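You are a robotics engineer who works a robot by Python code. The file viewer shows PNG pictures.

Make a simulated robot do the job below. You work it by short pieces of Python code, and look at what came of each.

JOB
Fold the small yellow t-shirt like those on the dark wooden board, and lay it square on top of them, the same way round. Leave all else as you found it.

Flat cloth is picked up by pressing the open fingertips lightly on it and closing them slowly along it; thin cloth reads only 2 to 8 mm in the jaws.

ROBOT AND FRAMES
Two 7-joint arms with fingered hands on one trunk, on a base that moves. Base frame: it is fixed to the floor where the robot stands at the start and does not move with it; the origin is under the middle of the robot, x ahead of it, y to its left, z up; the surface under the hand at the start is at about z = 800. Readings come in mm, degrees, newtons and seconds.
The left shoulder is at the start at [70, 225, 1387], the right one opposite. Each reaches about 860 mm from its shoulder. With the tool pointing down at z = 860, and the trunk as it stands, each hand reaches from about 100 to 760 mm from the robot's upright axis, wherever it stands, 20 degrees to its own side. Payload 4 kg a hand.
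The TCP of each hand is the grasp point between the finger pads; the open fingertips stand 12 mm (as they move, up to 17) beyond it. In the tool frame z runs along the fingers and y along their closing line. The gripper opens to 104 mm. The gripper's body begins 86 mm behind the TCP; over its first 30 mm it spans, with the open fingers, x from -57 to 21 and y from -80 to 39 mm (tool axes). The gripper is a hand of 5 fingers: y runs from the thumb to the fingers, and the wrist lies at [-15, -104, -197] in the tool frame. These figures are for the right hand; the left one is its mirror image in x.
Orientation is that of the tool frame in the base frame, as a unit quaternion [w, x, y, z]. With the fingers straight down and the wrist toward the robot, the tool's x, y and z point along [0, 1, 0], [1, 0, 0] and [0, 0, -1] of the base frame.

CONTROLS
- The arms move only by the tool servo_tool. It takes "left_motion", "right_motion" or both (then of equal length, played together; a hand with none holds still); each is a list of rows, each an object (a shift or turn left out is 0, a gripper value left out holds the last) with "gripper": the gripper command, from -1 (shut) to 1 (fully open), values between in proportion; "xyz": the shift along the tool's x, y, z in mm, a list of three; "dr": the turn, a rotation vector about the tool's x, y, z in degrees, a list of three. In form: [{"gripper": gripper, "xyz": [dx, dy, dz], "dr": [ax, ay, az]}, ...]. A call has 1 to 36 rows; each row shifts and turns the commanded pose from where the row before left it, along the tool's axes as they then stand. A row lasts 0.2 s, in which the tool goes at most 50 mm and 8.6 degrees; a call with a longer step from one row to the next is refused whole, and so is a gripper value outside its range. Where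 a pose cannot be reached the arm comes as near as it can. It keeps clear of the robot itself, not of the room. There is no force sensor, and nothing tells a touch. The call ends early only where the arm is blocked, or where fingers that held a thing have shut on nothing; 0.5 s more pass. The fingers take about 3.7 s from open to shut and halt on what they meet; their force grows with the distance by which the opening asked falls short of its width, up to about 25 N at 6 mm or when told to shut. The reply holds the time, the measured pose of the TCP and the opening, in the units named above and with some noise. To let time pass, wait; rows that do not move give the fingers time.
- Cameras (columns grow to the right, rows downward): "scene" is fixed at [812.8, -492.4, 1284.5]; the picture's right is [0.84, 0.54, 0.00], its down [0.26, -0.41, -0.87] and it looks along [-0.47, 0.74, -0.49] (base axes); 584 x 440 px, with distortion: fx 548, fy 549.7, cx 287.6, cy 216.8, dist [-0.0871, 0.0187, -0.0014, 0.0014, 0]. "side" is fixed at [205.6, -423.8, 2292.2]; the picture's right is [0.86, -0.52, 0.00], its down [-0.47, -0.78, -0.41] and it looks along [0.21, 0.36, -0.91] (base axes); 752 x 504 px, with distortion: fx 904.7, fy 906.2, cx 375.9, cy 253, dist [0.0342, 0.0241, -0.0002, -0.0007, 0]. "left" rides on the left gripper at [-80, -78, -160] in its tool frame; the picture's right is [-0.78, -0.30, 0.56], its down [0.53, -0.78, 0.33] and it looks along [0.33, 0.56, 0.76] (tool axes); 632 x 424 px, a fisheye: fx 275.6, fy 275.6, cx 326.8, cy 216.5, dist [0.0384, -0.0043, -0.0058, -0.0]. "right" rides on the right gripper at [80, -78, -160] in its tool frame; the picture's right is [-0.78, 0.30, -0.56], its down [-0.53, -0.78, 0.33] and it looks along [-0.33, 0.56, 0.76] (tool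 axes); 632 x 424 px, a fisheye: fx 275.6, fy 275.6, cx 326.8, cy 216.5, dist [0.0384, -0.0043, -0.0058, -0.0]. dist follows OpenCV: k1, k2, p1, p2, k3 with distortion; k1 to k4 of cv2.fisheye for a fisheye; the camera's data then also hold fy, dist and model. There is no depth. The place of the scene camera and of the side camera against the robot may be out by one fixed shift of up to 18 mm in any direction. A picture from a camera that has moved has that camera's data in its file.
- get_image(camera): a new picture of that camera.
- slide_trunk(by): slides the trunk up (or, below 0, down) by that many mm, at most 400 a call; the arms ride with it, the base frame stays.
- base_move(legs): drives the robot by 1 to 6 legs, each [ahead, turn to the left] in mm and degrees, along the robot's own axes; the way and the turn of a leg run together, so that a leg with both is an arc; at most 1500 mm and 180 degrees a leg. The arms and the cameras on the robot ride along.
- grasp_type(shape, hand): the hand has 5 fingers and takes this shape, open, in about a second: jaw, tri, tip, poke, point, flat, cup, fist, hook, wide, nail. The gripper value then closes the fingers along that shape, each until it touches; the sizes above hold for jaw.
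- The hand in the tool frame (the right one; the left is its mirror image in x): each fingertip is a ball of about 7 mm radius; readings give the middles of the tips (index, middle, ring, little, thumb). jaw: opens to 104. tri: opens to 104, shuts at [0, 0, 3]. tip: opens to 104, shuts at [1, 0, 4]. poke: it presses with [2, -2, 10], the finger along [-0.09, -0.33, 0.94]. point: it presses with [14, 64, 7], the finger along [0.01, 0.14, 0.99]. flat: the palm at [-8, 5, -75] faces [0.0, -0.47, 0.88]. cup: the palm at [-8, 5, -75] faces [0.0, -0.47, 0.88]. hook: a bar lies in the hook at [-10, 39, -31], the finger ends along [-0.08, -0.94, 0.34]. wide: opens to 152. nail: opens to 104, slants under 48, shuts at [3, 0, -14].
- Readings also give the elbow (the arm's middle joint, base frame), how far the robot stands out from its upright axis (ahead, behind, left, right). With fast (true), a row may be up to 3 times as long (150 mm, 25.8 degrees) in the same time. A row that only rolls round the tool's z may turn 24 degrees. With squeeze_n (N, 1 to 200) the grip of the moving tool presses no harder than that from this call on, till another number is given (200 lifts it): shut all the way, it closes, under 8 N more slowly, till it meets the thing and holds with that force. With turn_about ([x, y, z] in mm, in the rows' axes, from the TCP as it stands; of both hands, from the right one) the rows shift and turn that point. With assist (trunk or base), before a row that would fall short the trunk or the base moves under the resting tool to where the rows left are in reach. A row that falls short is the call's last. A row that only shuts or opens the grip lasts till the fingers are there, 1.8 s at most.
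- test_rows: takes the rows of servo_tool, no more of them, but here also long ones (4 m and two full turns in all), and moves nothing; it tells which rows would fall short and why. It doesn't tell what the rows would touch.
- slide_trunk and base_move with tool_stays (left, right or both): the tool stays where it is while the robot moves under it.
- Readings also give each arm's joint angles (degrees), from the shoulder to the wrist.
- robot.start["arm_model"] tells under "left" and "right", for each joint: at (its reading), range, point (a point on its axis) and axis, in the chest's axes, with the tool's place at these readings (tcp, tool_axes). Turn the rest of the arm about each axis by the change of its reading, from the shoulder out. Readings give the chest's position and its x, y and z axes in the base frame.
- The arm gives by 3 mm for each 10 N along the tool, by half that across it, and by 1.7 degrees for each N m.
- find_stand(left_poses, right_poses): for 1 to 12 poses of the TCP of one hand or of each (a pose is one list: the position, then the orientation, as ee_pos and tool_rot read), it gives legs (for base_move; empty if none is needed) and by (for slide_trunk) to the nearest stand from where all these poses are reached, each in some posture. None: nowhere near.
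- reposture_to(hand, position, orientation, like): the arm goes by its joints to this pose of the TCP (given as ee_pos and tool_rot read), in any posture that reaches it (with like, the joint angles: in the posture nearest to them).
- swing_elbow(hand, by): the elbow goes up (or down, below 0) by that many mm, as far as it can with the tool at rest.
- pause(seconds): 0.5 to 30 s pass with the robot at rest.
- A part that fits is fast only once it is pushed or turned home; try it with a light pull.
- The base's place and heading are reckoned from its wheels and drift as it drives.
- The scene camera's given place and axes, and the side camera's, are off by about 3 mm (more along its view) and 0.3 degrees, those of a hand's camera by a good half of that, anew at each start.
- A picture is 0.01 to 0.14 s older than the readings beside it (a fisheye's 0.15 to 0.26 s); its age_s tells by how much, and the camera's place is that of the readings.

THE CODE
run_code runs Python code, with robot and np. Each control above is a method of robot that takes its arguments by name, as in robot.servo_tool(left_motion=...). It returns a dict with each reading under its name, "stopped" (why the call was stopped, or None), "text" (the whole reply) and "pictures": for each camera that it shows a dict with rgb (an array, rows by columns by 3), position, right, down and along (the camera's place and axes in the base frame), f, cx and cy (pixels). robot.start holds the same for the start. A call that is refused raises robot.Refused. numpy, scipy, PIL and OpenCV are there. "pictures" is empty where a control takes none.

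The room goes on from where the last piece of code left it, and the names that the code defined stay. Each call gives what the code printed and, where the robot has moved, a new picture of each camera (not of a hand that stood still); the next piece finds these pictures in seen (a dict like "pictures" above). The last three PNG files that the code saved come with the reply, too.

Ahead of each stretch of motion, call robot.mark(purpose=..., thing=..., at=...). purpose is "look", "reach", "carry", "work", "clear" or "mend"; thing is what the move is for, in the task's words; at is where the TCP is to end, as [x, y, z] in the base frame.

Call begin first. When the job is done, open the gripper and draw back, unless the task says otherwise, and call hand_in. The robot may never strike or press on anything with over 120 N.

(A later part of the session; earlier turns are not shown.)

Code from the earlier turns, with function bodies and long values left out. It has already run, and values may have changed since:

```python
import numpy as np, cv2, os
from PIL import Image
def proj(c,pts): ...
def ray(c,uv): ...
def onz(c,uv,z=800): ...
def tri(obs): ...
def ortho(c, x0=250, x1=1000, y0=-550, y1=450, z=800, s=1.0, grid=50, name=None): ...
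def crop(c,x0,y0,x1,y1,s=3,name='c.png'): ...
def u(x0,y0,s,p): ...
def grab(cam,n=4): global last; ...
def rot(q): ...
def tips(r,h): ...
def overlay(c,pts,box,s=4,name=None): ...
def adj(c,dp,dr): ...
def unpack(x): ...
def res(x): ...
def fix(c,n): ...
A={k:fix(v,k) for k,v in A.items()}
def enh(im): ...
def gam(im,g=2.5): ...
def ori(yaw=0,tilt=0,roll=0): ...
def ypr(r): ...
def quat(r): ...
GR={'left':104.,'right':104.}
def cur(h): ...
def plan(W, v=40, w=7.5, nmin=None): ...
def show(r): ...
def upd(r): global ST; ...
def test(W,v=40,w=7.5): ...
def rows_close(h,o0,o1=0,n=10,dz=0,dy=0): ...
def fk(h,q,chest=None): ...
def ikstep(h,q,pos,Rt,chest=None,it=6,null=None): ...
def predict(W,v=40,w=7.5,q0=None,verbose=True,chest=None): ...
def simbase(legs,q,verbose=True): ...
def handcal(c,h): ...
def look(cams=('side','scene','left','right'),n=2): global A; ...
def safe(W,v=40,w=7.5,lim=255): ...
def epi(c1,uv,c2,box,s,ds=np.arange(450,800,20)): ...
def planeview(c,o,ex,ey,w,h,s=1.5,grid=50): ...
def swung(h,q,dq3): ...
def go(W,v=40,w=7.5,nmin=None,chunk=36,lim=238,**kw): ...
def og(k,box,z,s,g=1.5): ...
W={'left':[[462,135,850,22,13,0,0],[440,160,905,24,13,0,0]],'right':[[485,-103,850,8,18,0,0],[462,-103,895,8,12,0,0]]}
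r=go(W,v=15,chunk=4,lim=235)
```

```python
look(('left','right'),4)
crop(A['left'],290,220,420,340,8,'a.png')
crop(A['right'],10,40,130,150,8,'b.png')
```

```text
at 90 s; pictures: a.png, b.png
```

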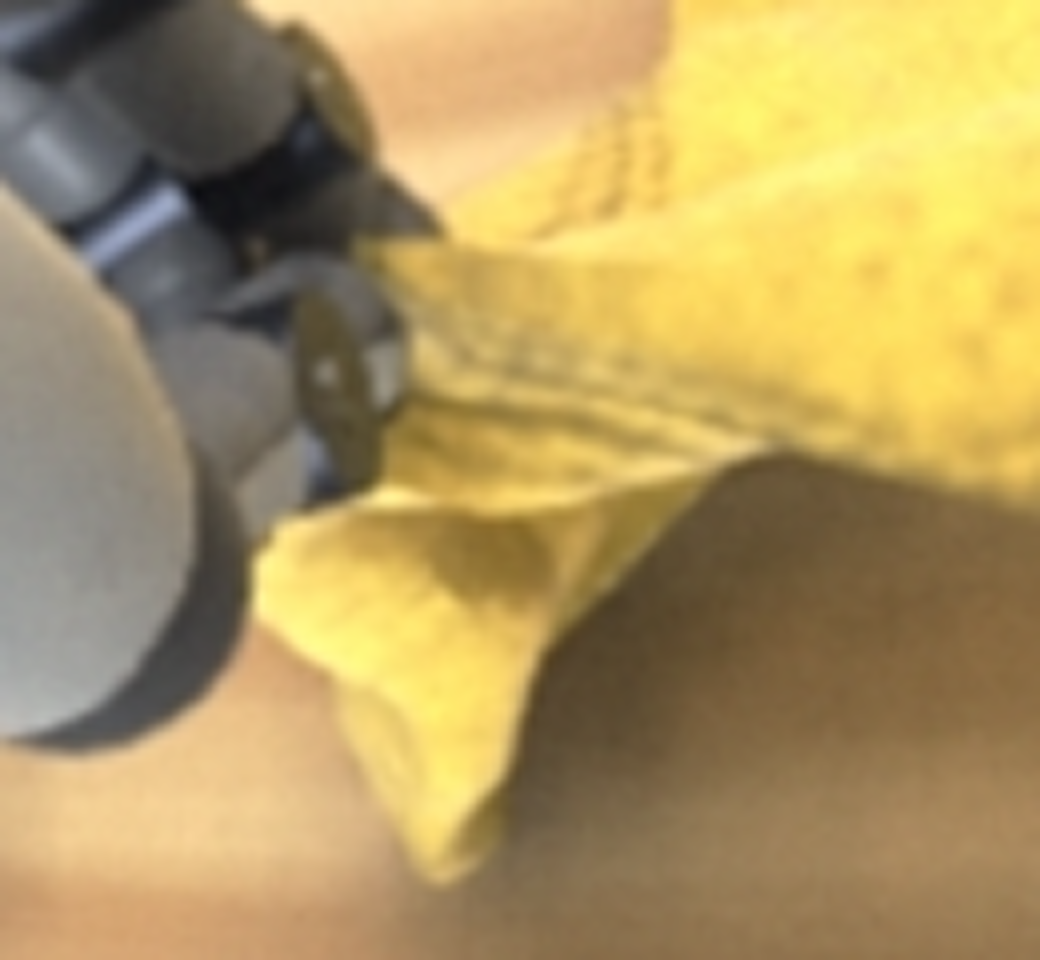

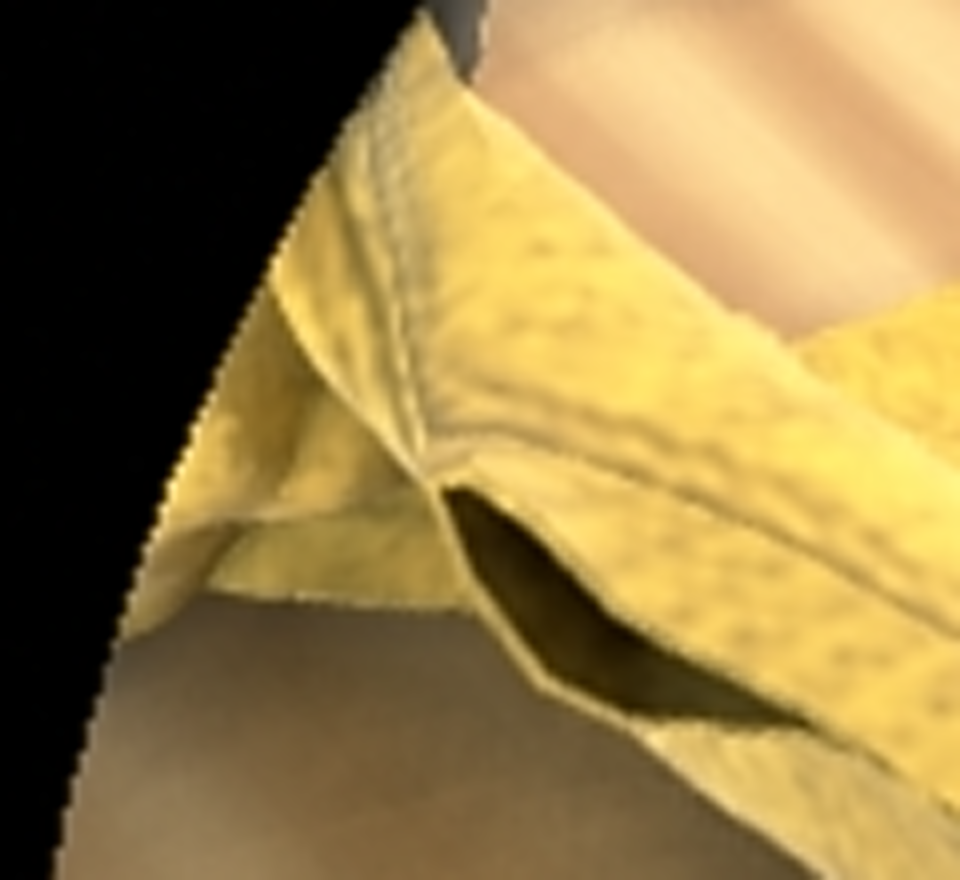

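```python
print(onz(A['left'],[(345,330)],810).round())
W={'left':[[432,142,872,23,14,0,0],[418,122,838,22,15,0,0],[410,152,821,22,16,0,0]],'right':[[450,-98,868,8,14,0,0],[436,-92,838,8,17,0,0],[429,-109,823,8,20,0,0]]}
safe(W,lim=235)
robot.mark(purpose='work',thing='yellow t-shirt, lay the shoulders down',at=[410,152,821])
r=go(W,v=14,lim=235)
look(n=2)
Image.fromarray(gam(crop(A['left'],240,180,632,424,3.2,None),1.3)).save('a.png')
crop(A['scene'],130,170,400,420,4,'b.png')
ortho(A['side'],330,900,-250,300,s=1.6,name='c.png')
```

```text
[[414. 210. 810.]]
left n 4 elbow y 192.0 214.0 zmin 1098.0 end [  -6.  209. 1105.] q [-32.  15. -26. 105. -58. -41.  77.] margin [ 34.  35. 118.  27. 106.  63.  95.] err 0.0
right n 4 elbow y -384.0 -372.0 zmin 1091.0 end [ 109. -383. 1099.] q [-29.  16. -41. 101. -72. -44.  86.] margin [ 37.  37. 105.  30.  92.  61.  86.] err 0.0
t 92.3 stopped None out [360.0, 270.0, 370.0, 380.0] chest [129.6, -73.4, 1387.3] base [129.1, -73.5, 10.0]
  left [409.6, 152.9, 821.1] [21.7 15.6 -0.1] w 2.1 elb [-5.0, 213.0, 1106.0] [-31.8, 15.6, -26.3, 105.4, -56.8, -41.0, 76.4]
  right [429.6, -109.4, 823.4] [ 7.6 20.3  0.1] w 0.8 elb [113.0, -385.0, 1099.0] [-28.5, 16.3, -41.9, 101.1, -72.0, -45.1, 86.9]
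at 93 s; pictures: scene, right, left, side, a.png, b.png, c.png
```

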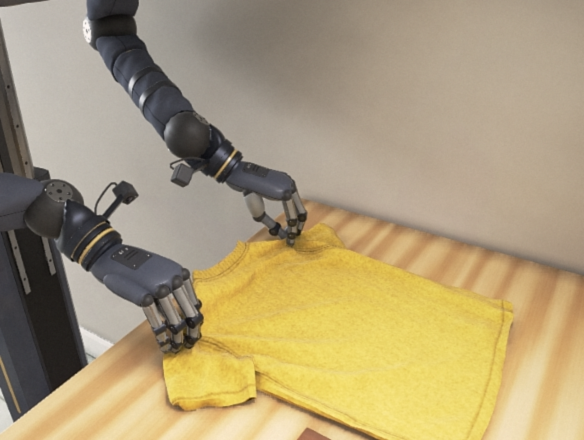

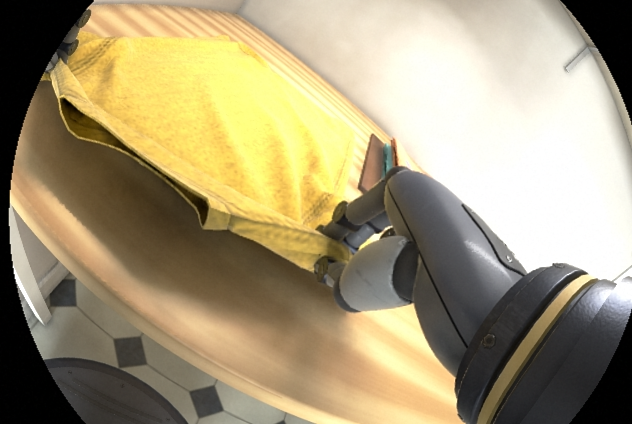

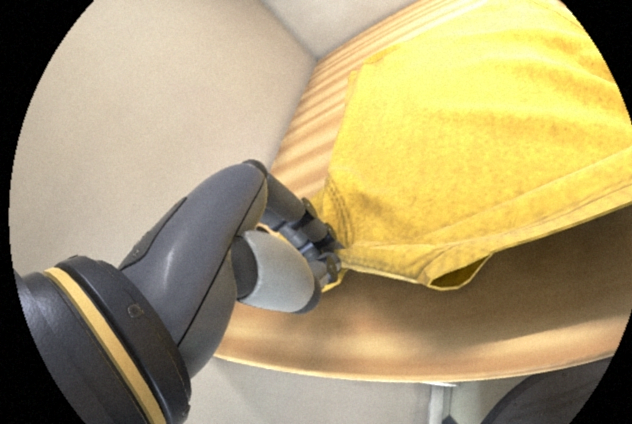

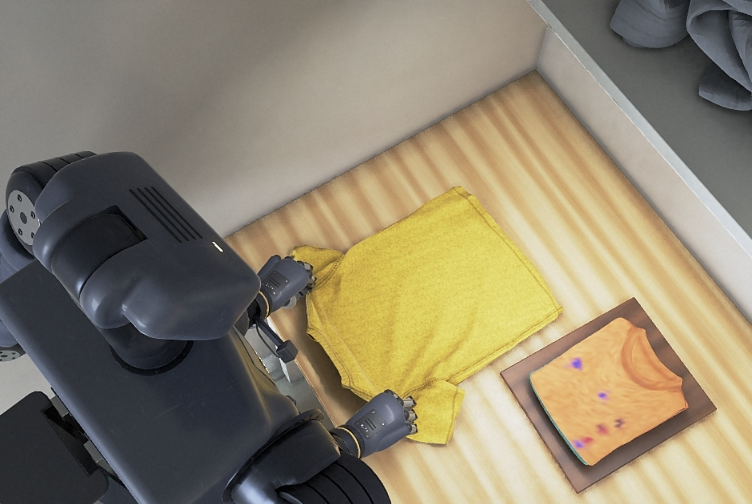

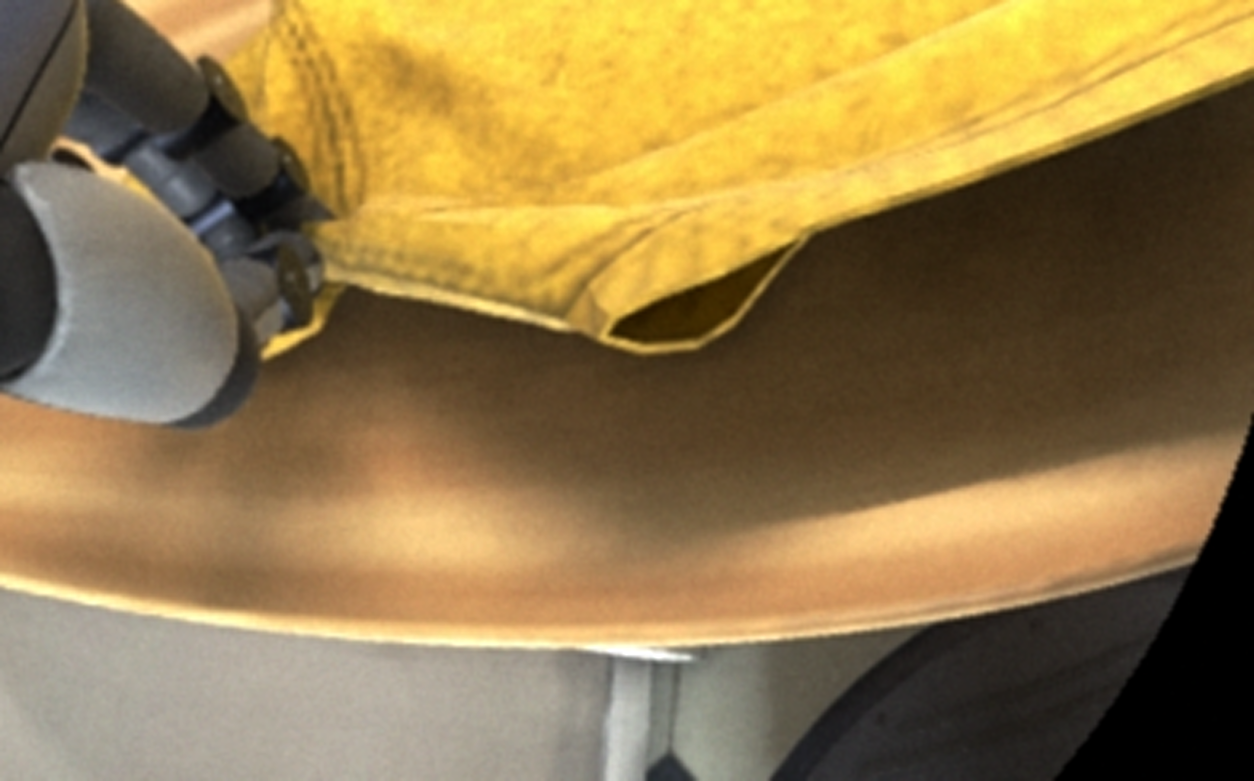

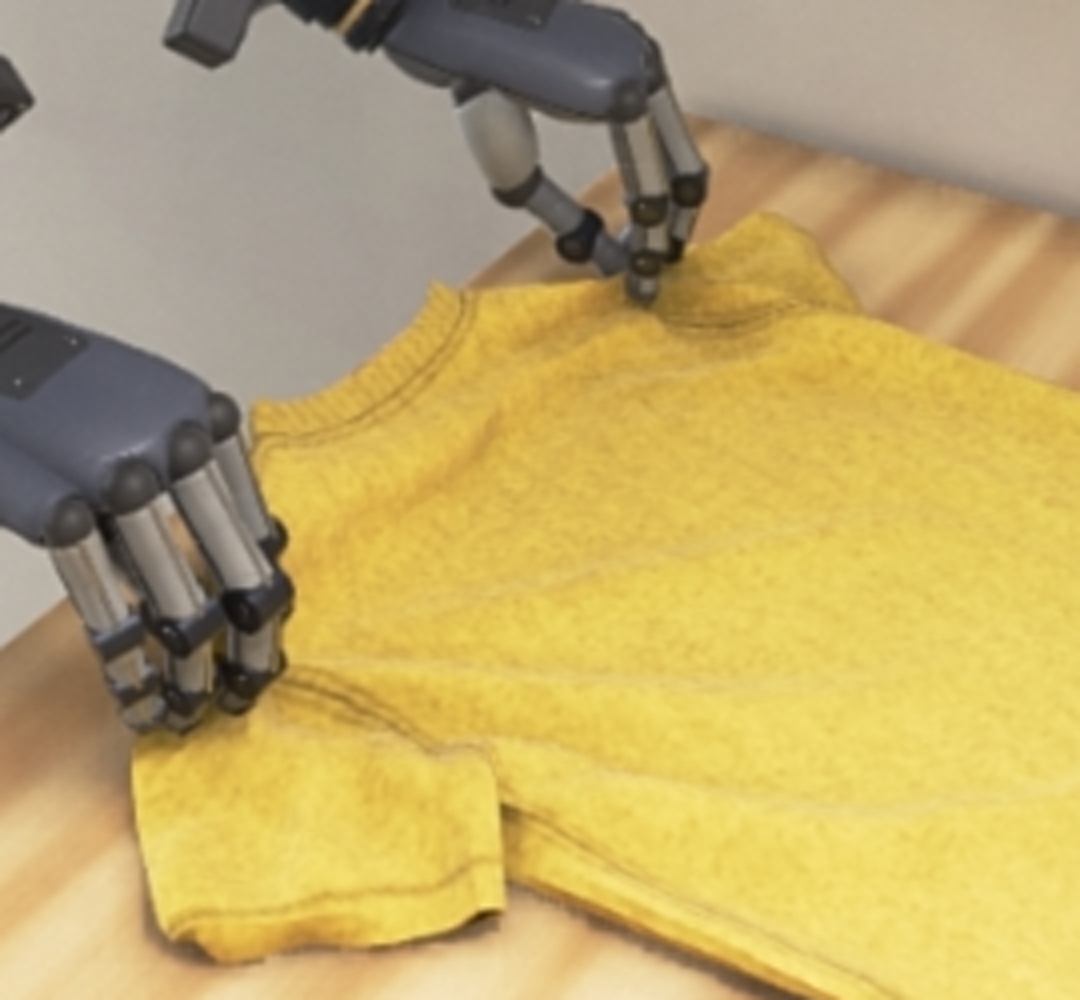

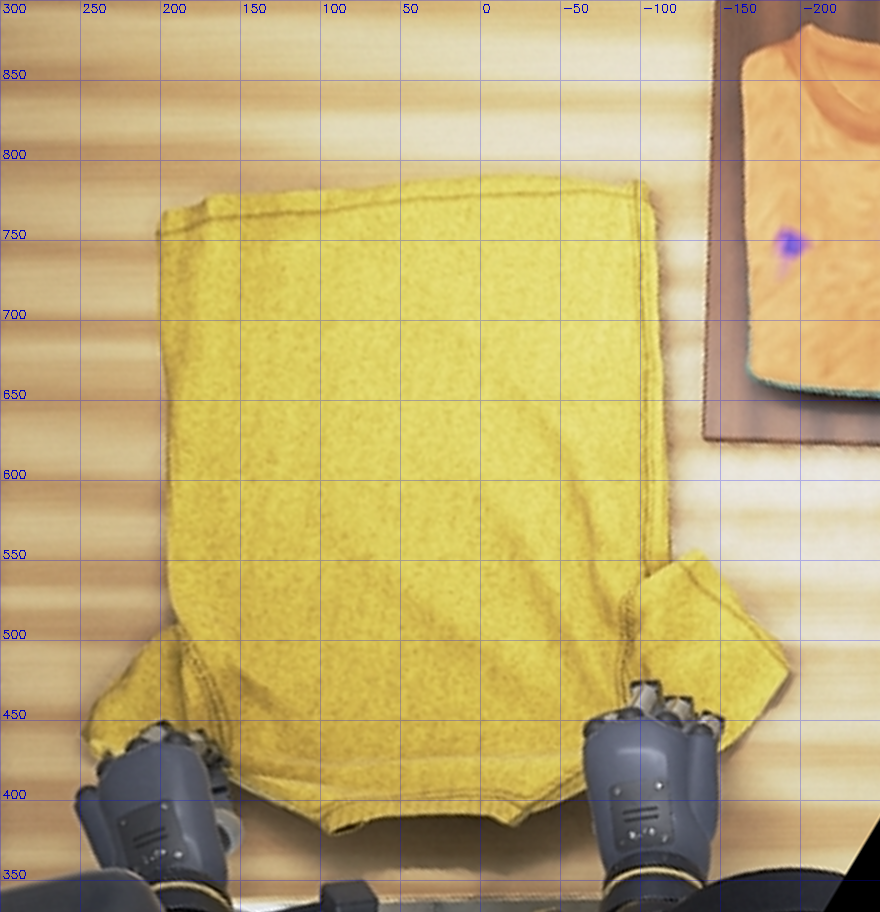

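```python
W={'left':[[409,153,824,22,16,0,20],[405,153,850,24,14,0,42],[425,175,905,36,8,0,46]],
   'right':[[428,-109,825,8,20,0,22],[420,-110,852,10,16,0,50],[450,-150,910,40,6,0,50]]}
safe(W,lim=235)
robot.mark(purpose='clear',thing='yellow t-shirt, shoulders',at=[450,-150,910])
r=go(W,v=22,nmin=[4,4,4],lim=235)
look(n=3)
Image.fromarray(gam(crop(A['left'],240,140,632,424,3,None),1.3)).save('a.png')
crop(A['scene'],130,170,400,440,4,'b.png')
ortho(A['side'],330,900,-250,300,s=1.6,name='c.png')
```

```text
left n 8 elbow y 194.0 213.0 zmin 1094.0 end [  11.  194. 1094.] q [-29.  12. -23. 123. -39. -66.  59.] margin [ 33.  35. 121.  21. 106.  49.  95.] err 0.0
right n 8 elbow y -519.0 -386.0 zmin 1099.0 end [ 239. -519. 1156.] q [-13.  47. -46. 127.  -6. -45.  39.] margin [ 36.  39. 101.  17.  93.  64.  86.] err 0.0
t 96.5 stopped None out [390.0, 270.0, 360.0, 540.0] chest [130.8, -73.0, 1387.0] base [129.1, -73.5, 10.0]
  left [425.6, 174.4, 905.3] [36.3  8.2  0. ] w 45.1 elb [14.0, 203.0, 1093.0] [-28.1, 13.1, -24.6, 123.1, -39.4, -67.2, 61.2]
  right [450.6, -150.2, 909.8] [40.3  5.6 -0.2] w 48.6 elb [247.0, -522.0, 1159.0] [-11.2, 48.4, -47.9, 127.3, -6.2, -46.1, 40.7]
at 96 s; pictures: scene, right, left, side, a.png, b.png, c.png
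```

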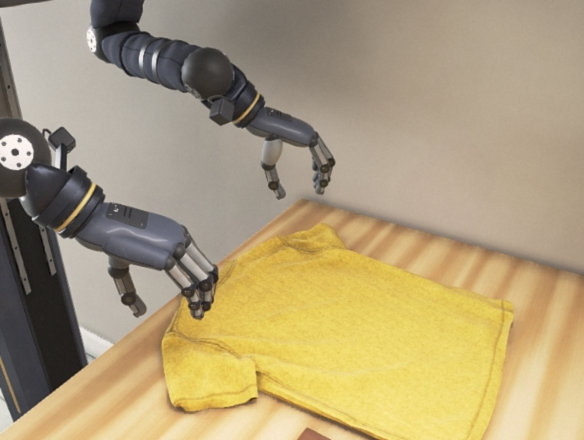

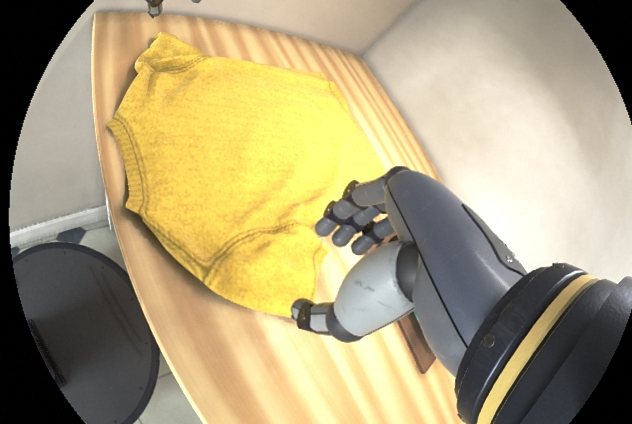

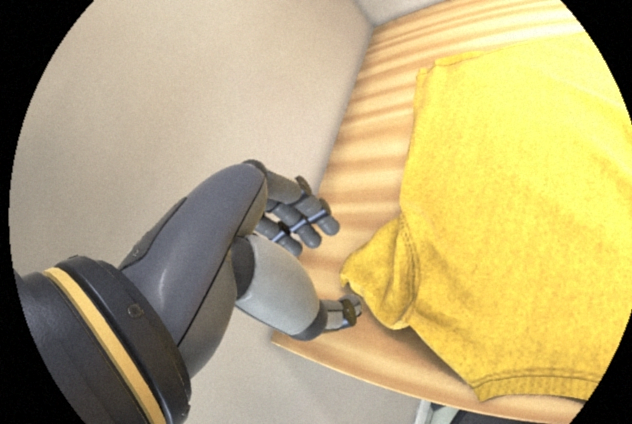

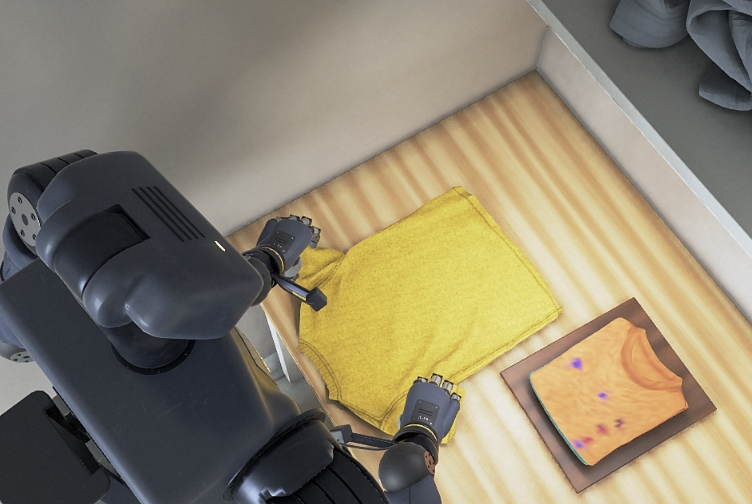

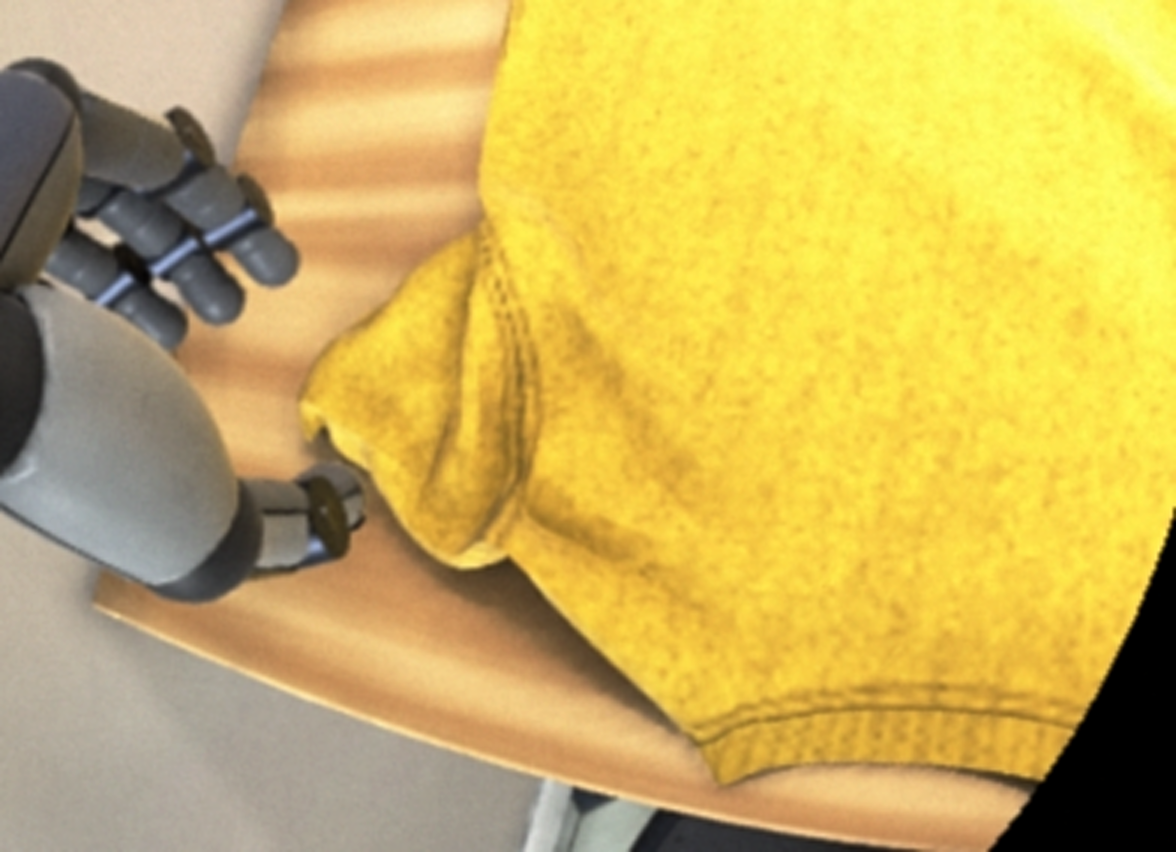

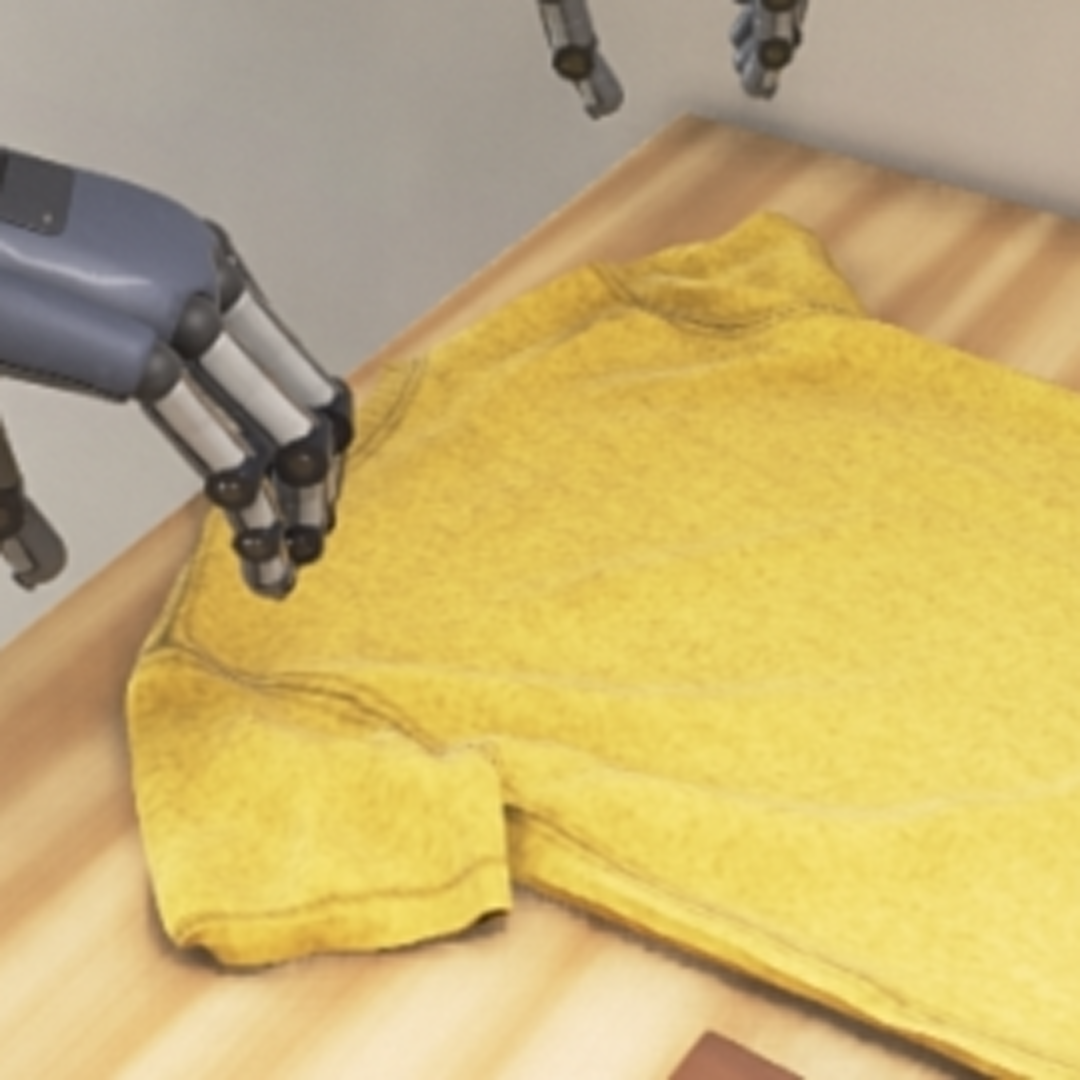

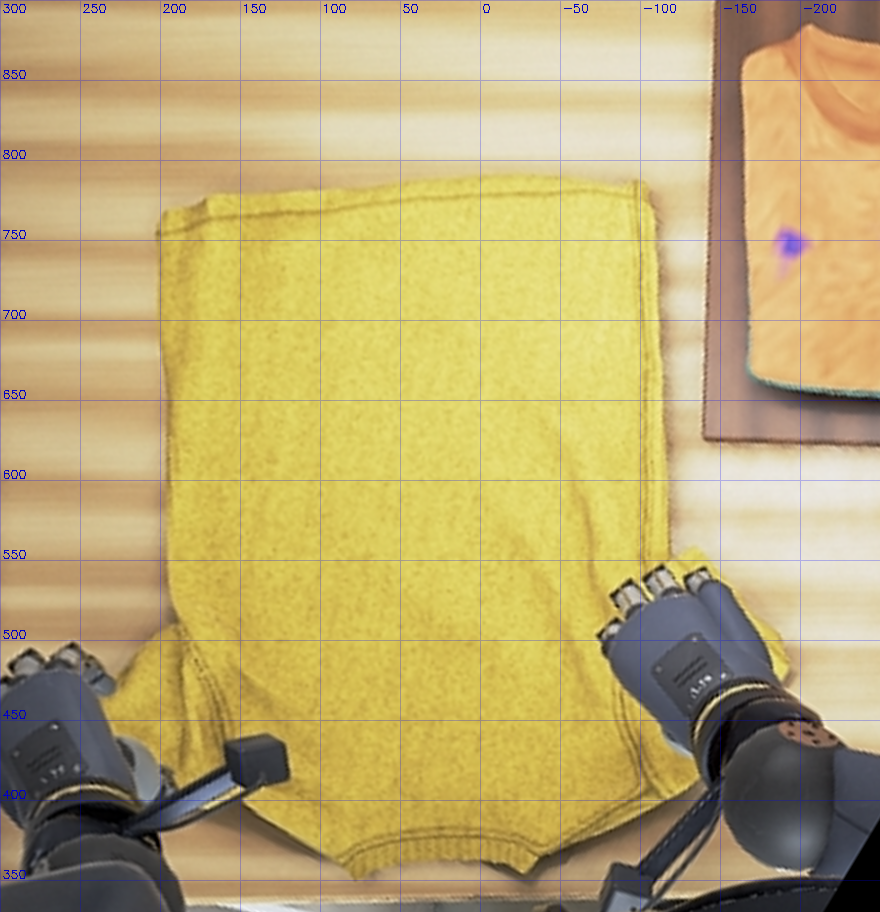

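```python
F0=dict(A)
def cl(x): return 24+0.055*(x-380)
for yw in (75,90):
    W={'right':[[478,-178,860,yw,3,0,48],[484,-178,812,yw,3,0,48],[484,-172,812,yw,3,0,0],[482,-140,870,yw+3,0,0,0],[478,-60,898,yw+6,-4,0,0],[473,15,870,yw+9,-8,0,0],[471,48,828,yw+10,-10,0,0]]}
    o=predict(W);print(o['right']['E'].round()[::3])
    test(W)
Image.fromarray(np.hstack([og('scene',(380,600,-240,-40),808,3.5,1),og('right',(380,600,-240,-40),808,3.5,1.3)])).save('a.png')
```

```text
right n 22 elbow y -548.0 -318.0 zmin 1122.0 end [ 432. -318. 1122.] q [ 35.  15. -84.  86.  38. -51.  -2.] margin [ 61.  38.  61.  18. 114.  61. 138.] err 0.0
[[ 275. -536. 1178.]
 [ 336. -548. 1216.]
 [ 368. -538. 1221.]
 [ 379. -515. 1199.]
 [ 384. -514. 1201.]
 [ 411. -467. 1174.]
 [ 434. -388. 1142.]
 [ 432. -318. 1122.]]
22 every row is in reach
right fingertips at the last pose, as now bent (base frame): [[468.0, 80.0, 819.0], [485.0, 79.0, 819.0], [502.0, 78.0, 823.0], [517.0, 81.0, 835.0], [469.0, 17.0, 831.0]]
right n 26 elbow y -550.0 -303.0 zmin 1160.0 end [ 478. -303. 1160.] q [ 46.  14. -97.  82.  55. -43. -15.] margin [ 60.  37.  47.  18.  72.  70. 112.] err 0.0
[[ 274. -535. 1177.]
 [ 339. -550. 1220.]
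 [ 384. -542. 1243.]
 [ 406. -528. 1243.]
 [ 412. -504. 1214.]
 [ 429. -501. 1228.]
 [ 453. -472. 1222.]
 [ 480. -401. 1195.]
 [ 483. -325. 1169.]]
26 every row is in reach
right fingertips at the last pose, as now bent (base frame): [[460.0, 78.0, 819.0], [477.0, 81.0, 819.0], [494.0, 85.0, 823.0], [507.0, 91.0, 835.0], [477.0, 17.0, 831.0]]
at 96 s; pictures: scene, side, a.png
```

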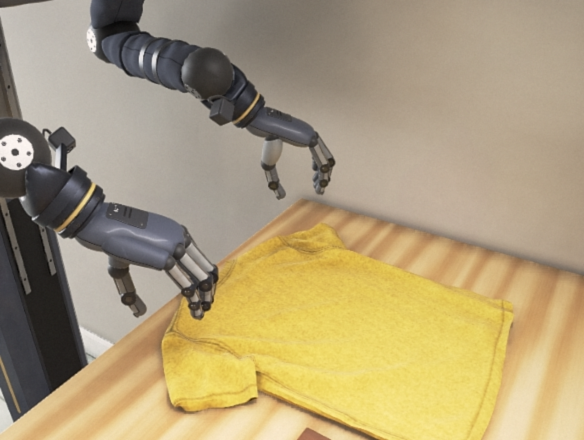

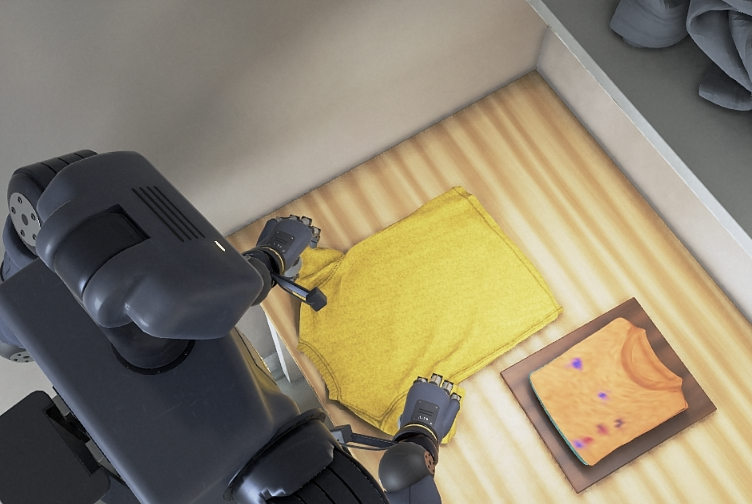

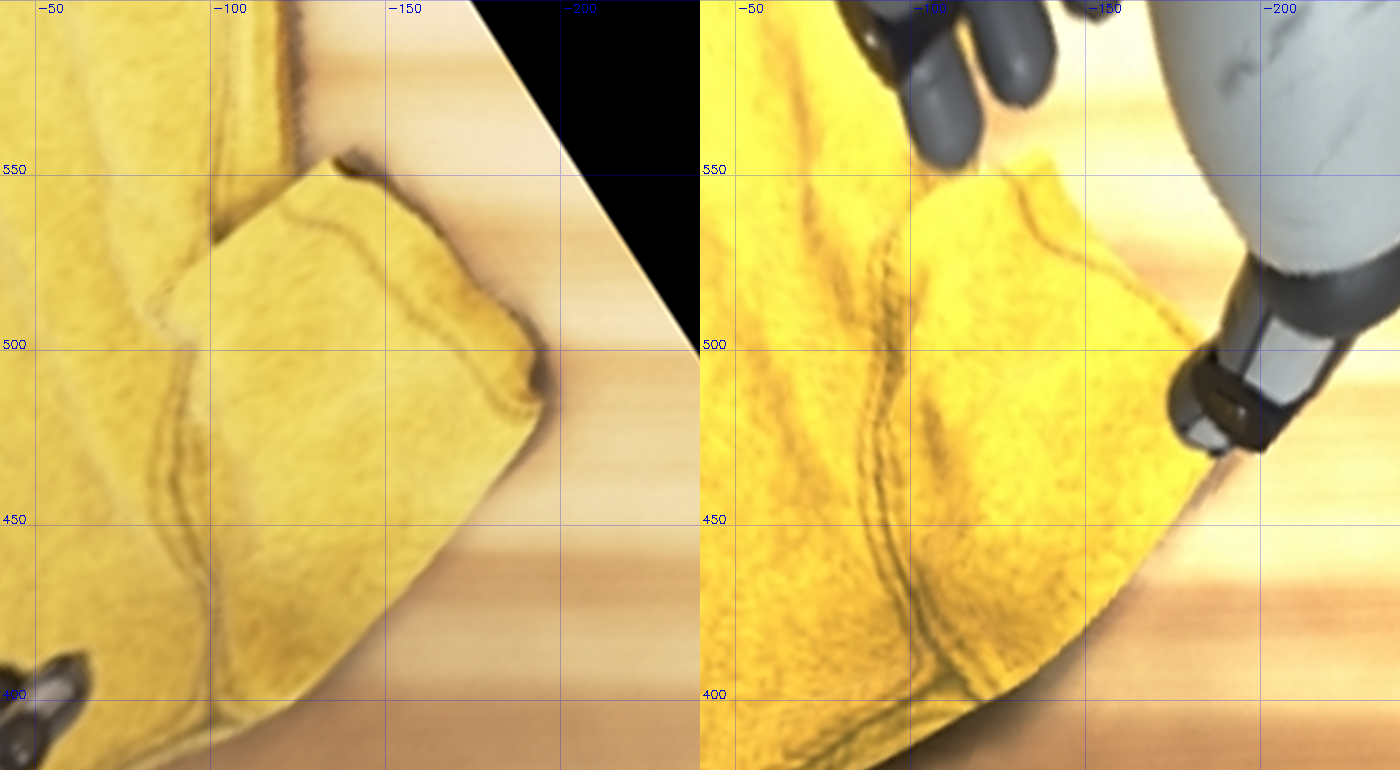

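```python
def pinch(h,o0,dy=0,dz=0,n=None):
    n=n or max(5,int(o0/4.5))
    r=upd(robot.servo_tool(**{h+'_motion':rows_close(h,o0,0,n,dz=dz,dy=dy)+[{'gripper':-1}]}));GR[h]=0
    print(r[h+'_fingertips']);return r
robot.mark(purpose='reach',thing='yellow t-shirt, right sleeve',at=[487,-181,812])
r=go({'right':[[480,-180,860,82,3,0,38],[487,-182,812,86,2,0,36]]},v=[30,14])
look(('right',),1);crop(A['right'],200,170,420,360,4,'b.png')
r=pinch('right',36,dy=6,dz=-0.5)
robot.pause(seconds=0.5) if False else None
look(('right','scene'),1);crop(A['right'],200,170,420,360,4,'a.png')
```

```text
t 99.2 stopped None out [400.0, 270.0, 360.0, 550.0] chest [129.4, -73.2, 1386.8] base [129.1, -73.5, 10.0]
  left [424.7, 174.2, 905.5] [36.2  8.3  0.1] w 45.1 elb [14.0, 202.0, 1093.0] [-28.1, 13.1, -24.6, 123.1, -39.5, -67.1, 61.2]
  right [486.8, -181.1, 813.1] [85.8  2.4 -0. ] w 36.8 elb [431.0, -500.0, 1230.0] [46.1, 51.7, -107.8, 95.7, 84.1, -9.1, -44.5]
t 102.2 stopped None out [400.0, 270.0, 360.0, 540.0] chest [129.6, -73.4, 1386.7] base [129.1, -73.5, 10.0]
  left [424.7, 174.1, 905.4] [36.2  8.3  0.2] w 45.1 elb [14.0, 202.0, 1093.0] [-28.1, 13.1, -24.6, 123.1, -39.5, -67.1, 61.2]
  right [487.1, -174.3, 813.2] [85.9  2.4 -0.1] w 5.7 elb [431.0, -497.0, 1227.0] [45.3, 51.1, -106.5, 95.8, 79.5, -9.8, -40.1]
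[[8.4, 12.1, 3.9], [-11.1, 9.2, 3.2], [-26.9, 5.3, -0.2], [-42.8, 7.9, -11.7], [2.0, -0.1, -1.0]]
at 103 s; pictures: scene, right, side, b.png, a.png
```

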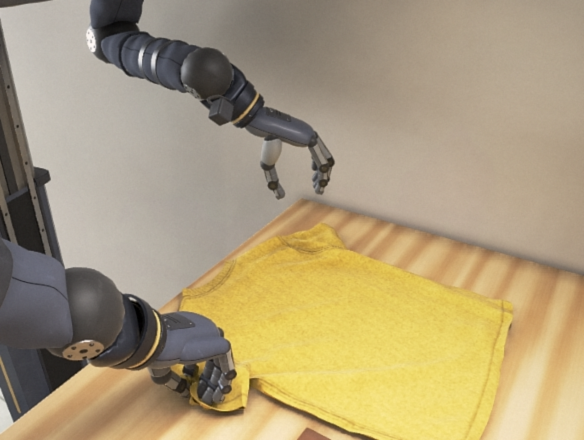

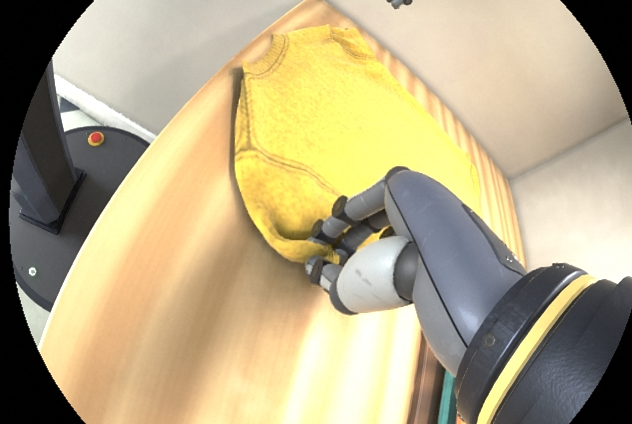

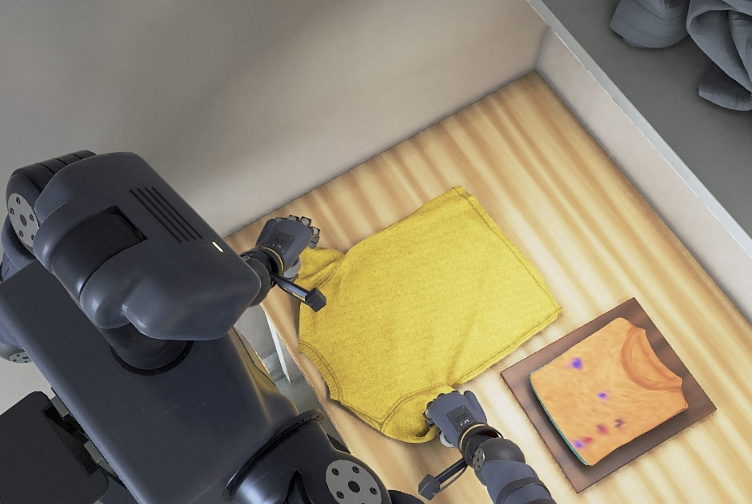

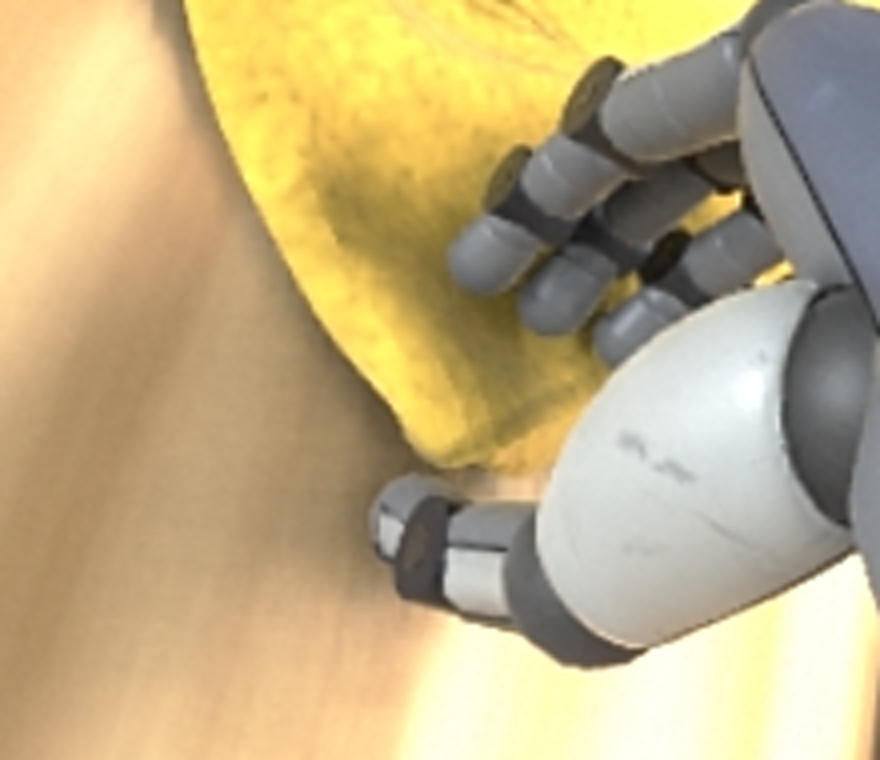

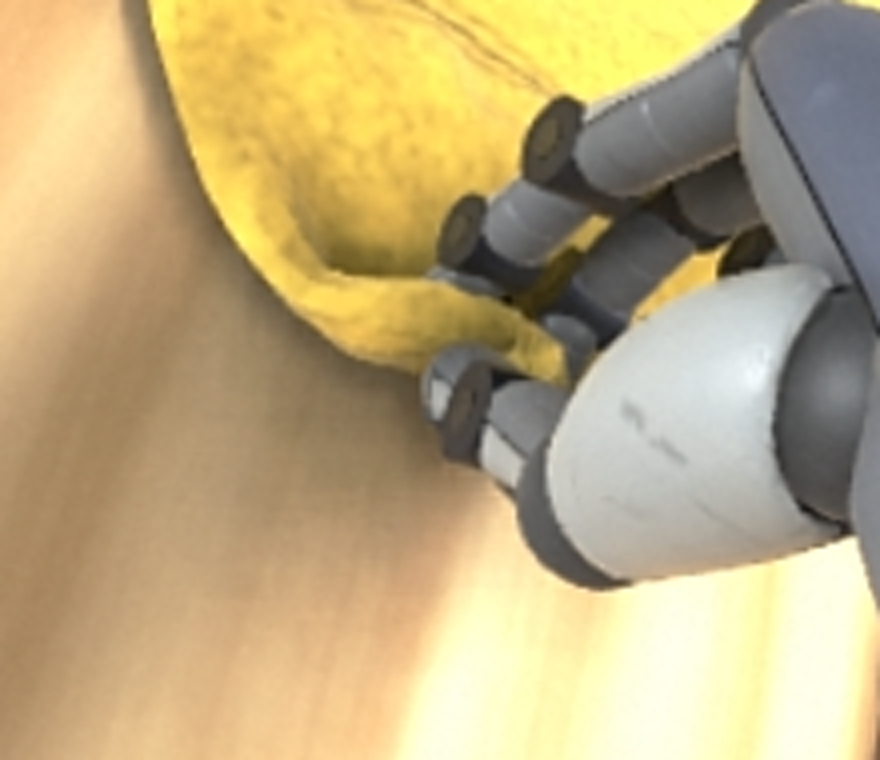

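```python
W={'right':[[486,-160,850,86,2,0,0],[482,-110,890,86,0,0,0],[478,-45,897,87,-3,0,0],[474,10,868,88,-6,0,0],[472,34,838,88,-8,0,0]]}
predict(W)
robot.mark(purpose='work',thing='yellow t-shirt, fold the right sleeve in',at=[472,34,838])
r=go(W,v=18)
look(n=2)
ortho(A['side'],330,900,-250,300,s=1.6,name='c.png')
ortho(A['scene'],330,900,-250,300,s=1.6,name='b.png')
```

```text
right n 7 elbow y -506.0 -335.0 zmin 1152.0 end [ 464. -335. 1152.] q [ 43.  19. -93.  89.  43. -44.   1.] margin [109.  42.  43.  33. 100.  70. 149.] err 0.0
t 106.9 stopped None out [420.0, 270.0, 360.0, 380.0] chest [129.6, -72.7, 1386.9] base [129.1, -73.5, 10.0]
  left [424.8, 174.6, 905.3] [36.2  8.3  0.1] w 45.1 elb [14.0, 202.0, 1093.0] [-28.1, 13.1, -24.6, 123.0, -39.5, -67.1, 61.2]
  right [472.1, 34.7, 836.4] [88.1 -8.2  0.2] w 1.4 elb [459.0, -334.0, 1147.0] [41.2, 19.1, -91.6, 88.8, 43.5, -45.0, -0.9]
at 107 s; pictures: scene, right, side, c.png, b.png
```

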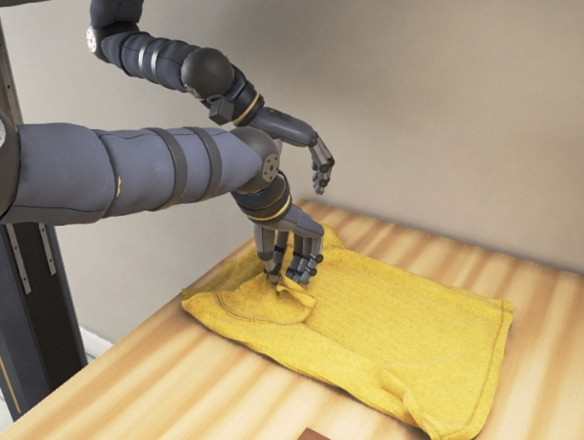

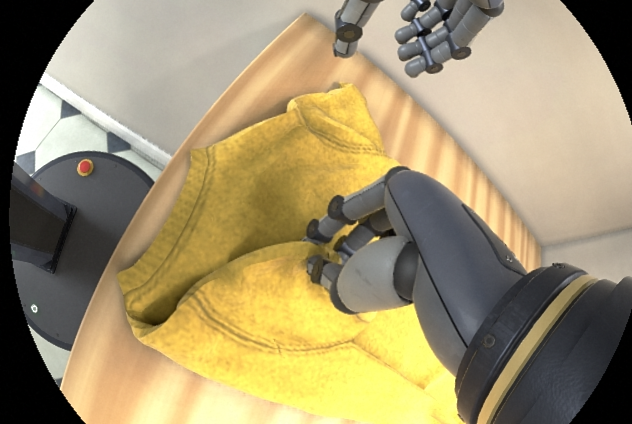

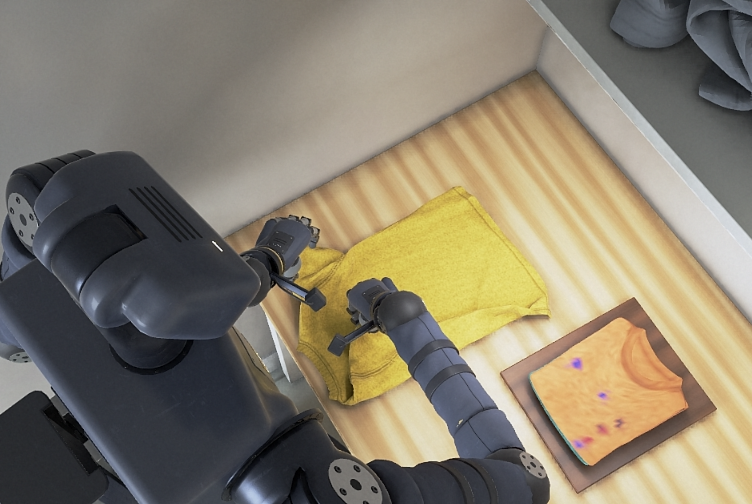

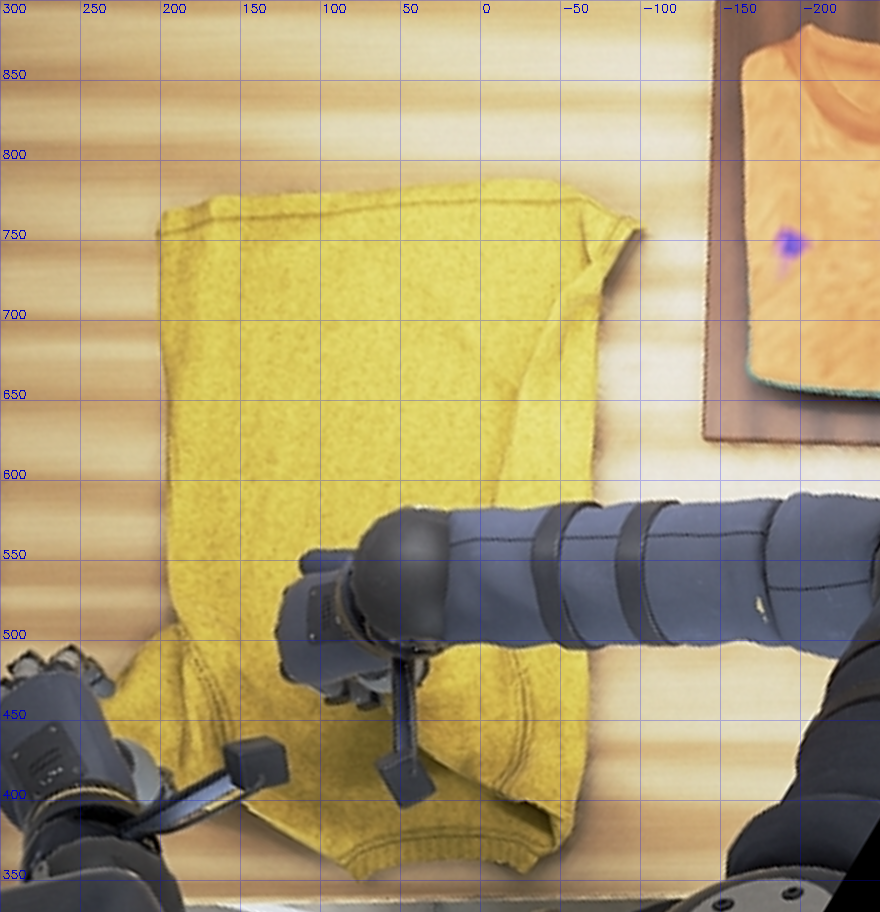

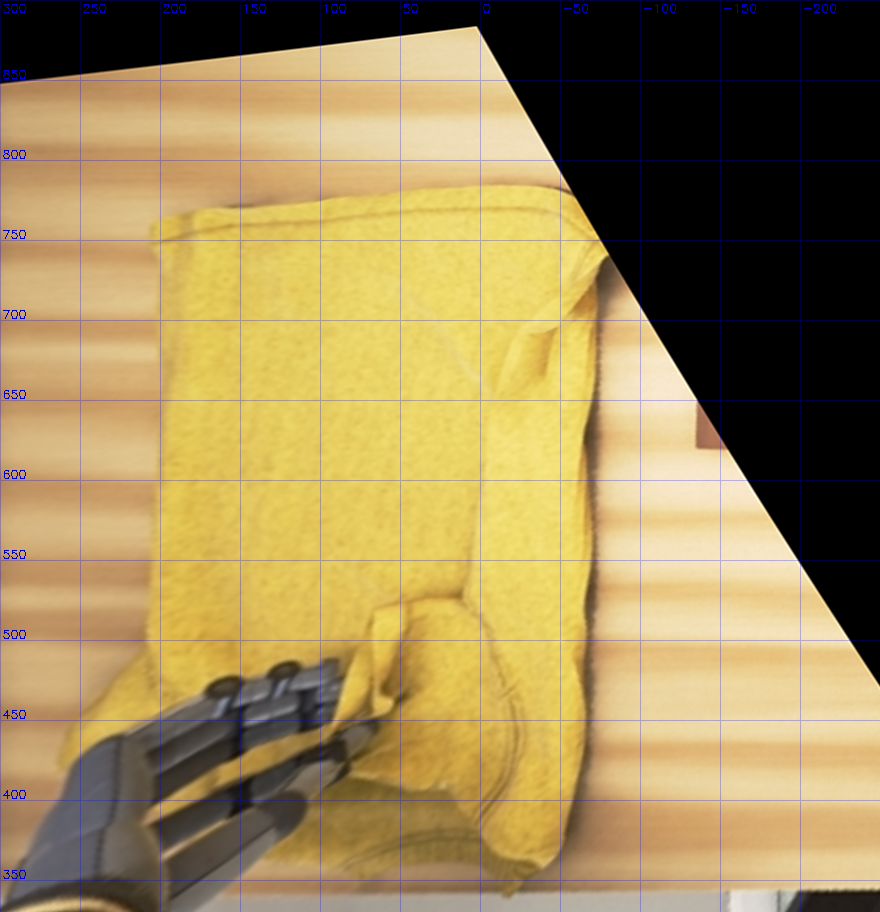

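```python
robot.mark(purpose='work',thing='yellow t-shirt, fold the right sleeve in',at=[469,47,822])
r=go({'right':[[469,47,822,88,-8,0,0]]},v=10)
robot.mark(purpose='clear',thing='yellow t-shirt, right sleeve',at=[560,0,900])
r=go({'right':[[469,50,825,88,-8,0,22],[470,56,850,88,-6,0,44],[540,10,905,75,0,0,44]]},v=28,nmin=[4,3,3])
look(n=2)
ortho(A['side'],330,900,-250,300,z=808,s=1.6,name='c.png')
ortho(A['scene'],330,900,-250,300,z=808,s=1.6,name='b.png')
```

```text
t 107.8 stopped None out [420.0, 270.0, 360.0, 360.0] chest [129.5, -73.0, 1386.9] base [129.1, -73.5, 10.0]
  left [424.7, 174.4, 905.4] [36.2  8.3  0.1] w 45.1 elb [14.0, 202.0, 1093.0] [-28.1, 13.1, -24.6, 123.0, -39.5, -67.1, 61.2]
  right [469.7, 45.6, 821.9] [88.  -8.3 -0.5] w 1.4 elb [453.0, -320.0, 1140.0] [40.0, 16.4, -91.9, 85.0, 41.7, -43.8, -0.8]
t 110.5 stopped None out [490.0, 270.0, 360.0, 440.0] chest [129.7, -74.0, 1386.9] base [129.1, -73.5, 10.0]
  left [424.8, 173.7, 905.5] [36.2  8.3  0.2] w 45.1 elb [14.0, 203.0, 1093.0] [-28.1, 13.1, -24.6, 123.0, -39.5, -67.1, 61.2]
  right [539.9, 9.6, 905.3] [74.9  0.3  0.4] w 42.1 elb [460.0, -392.0, 1168.0] [41.9, 29.5, -81.8, 98.6, 42.5, -43.2, 6.8]
at 110 s; pictures: scene, right, side, c.png, b.png
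```

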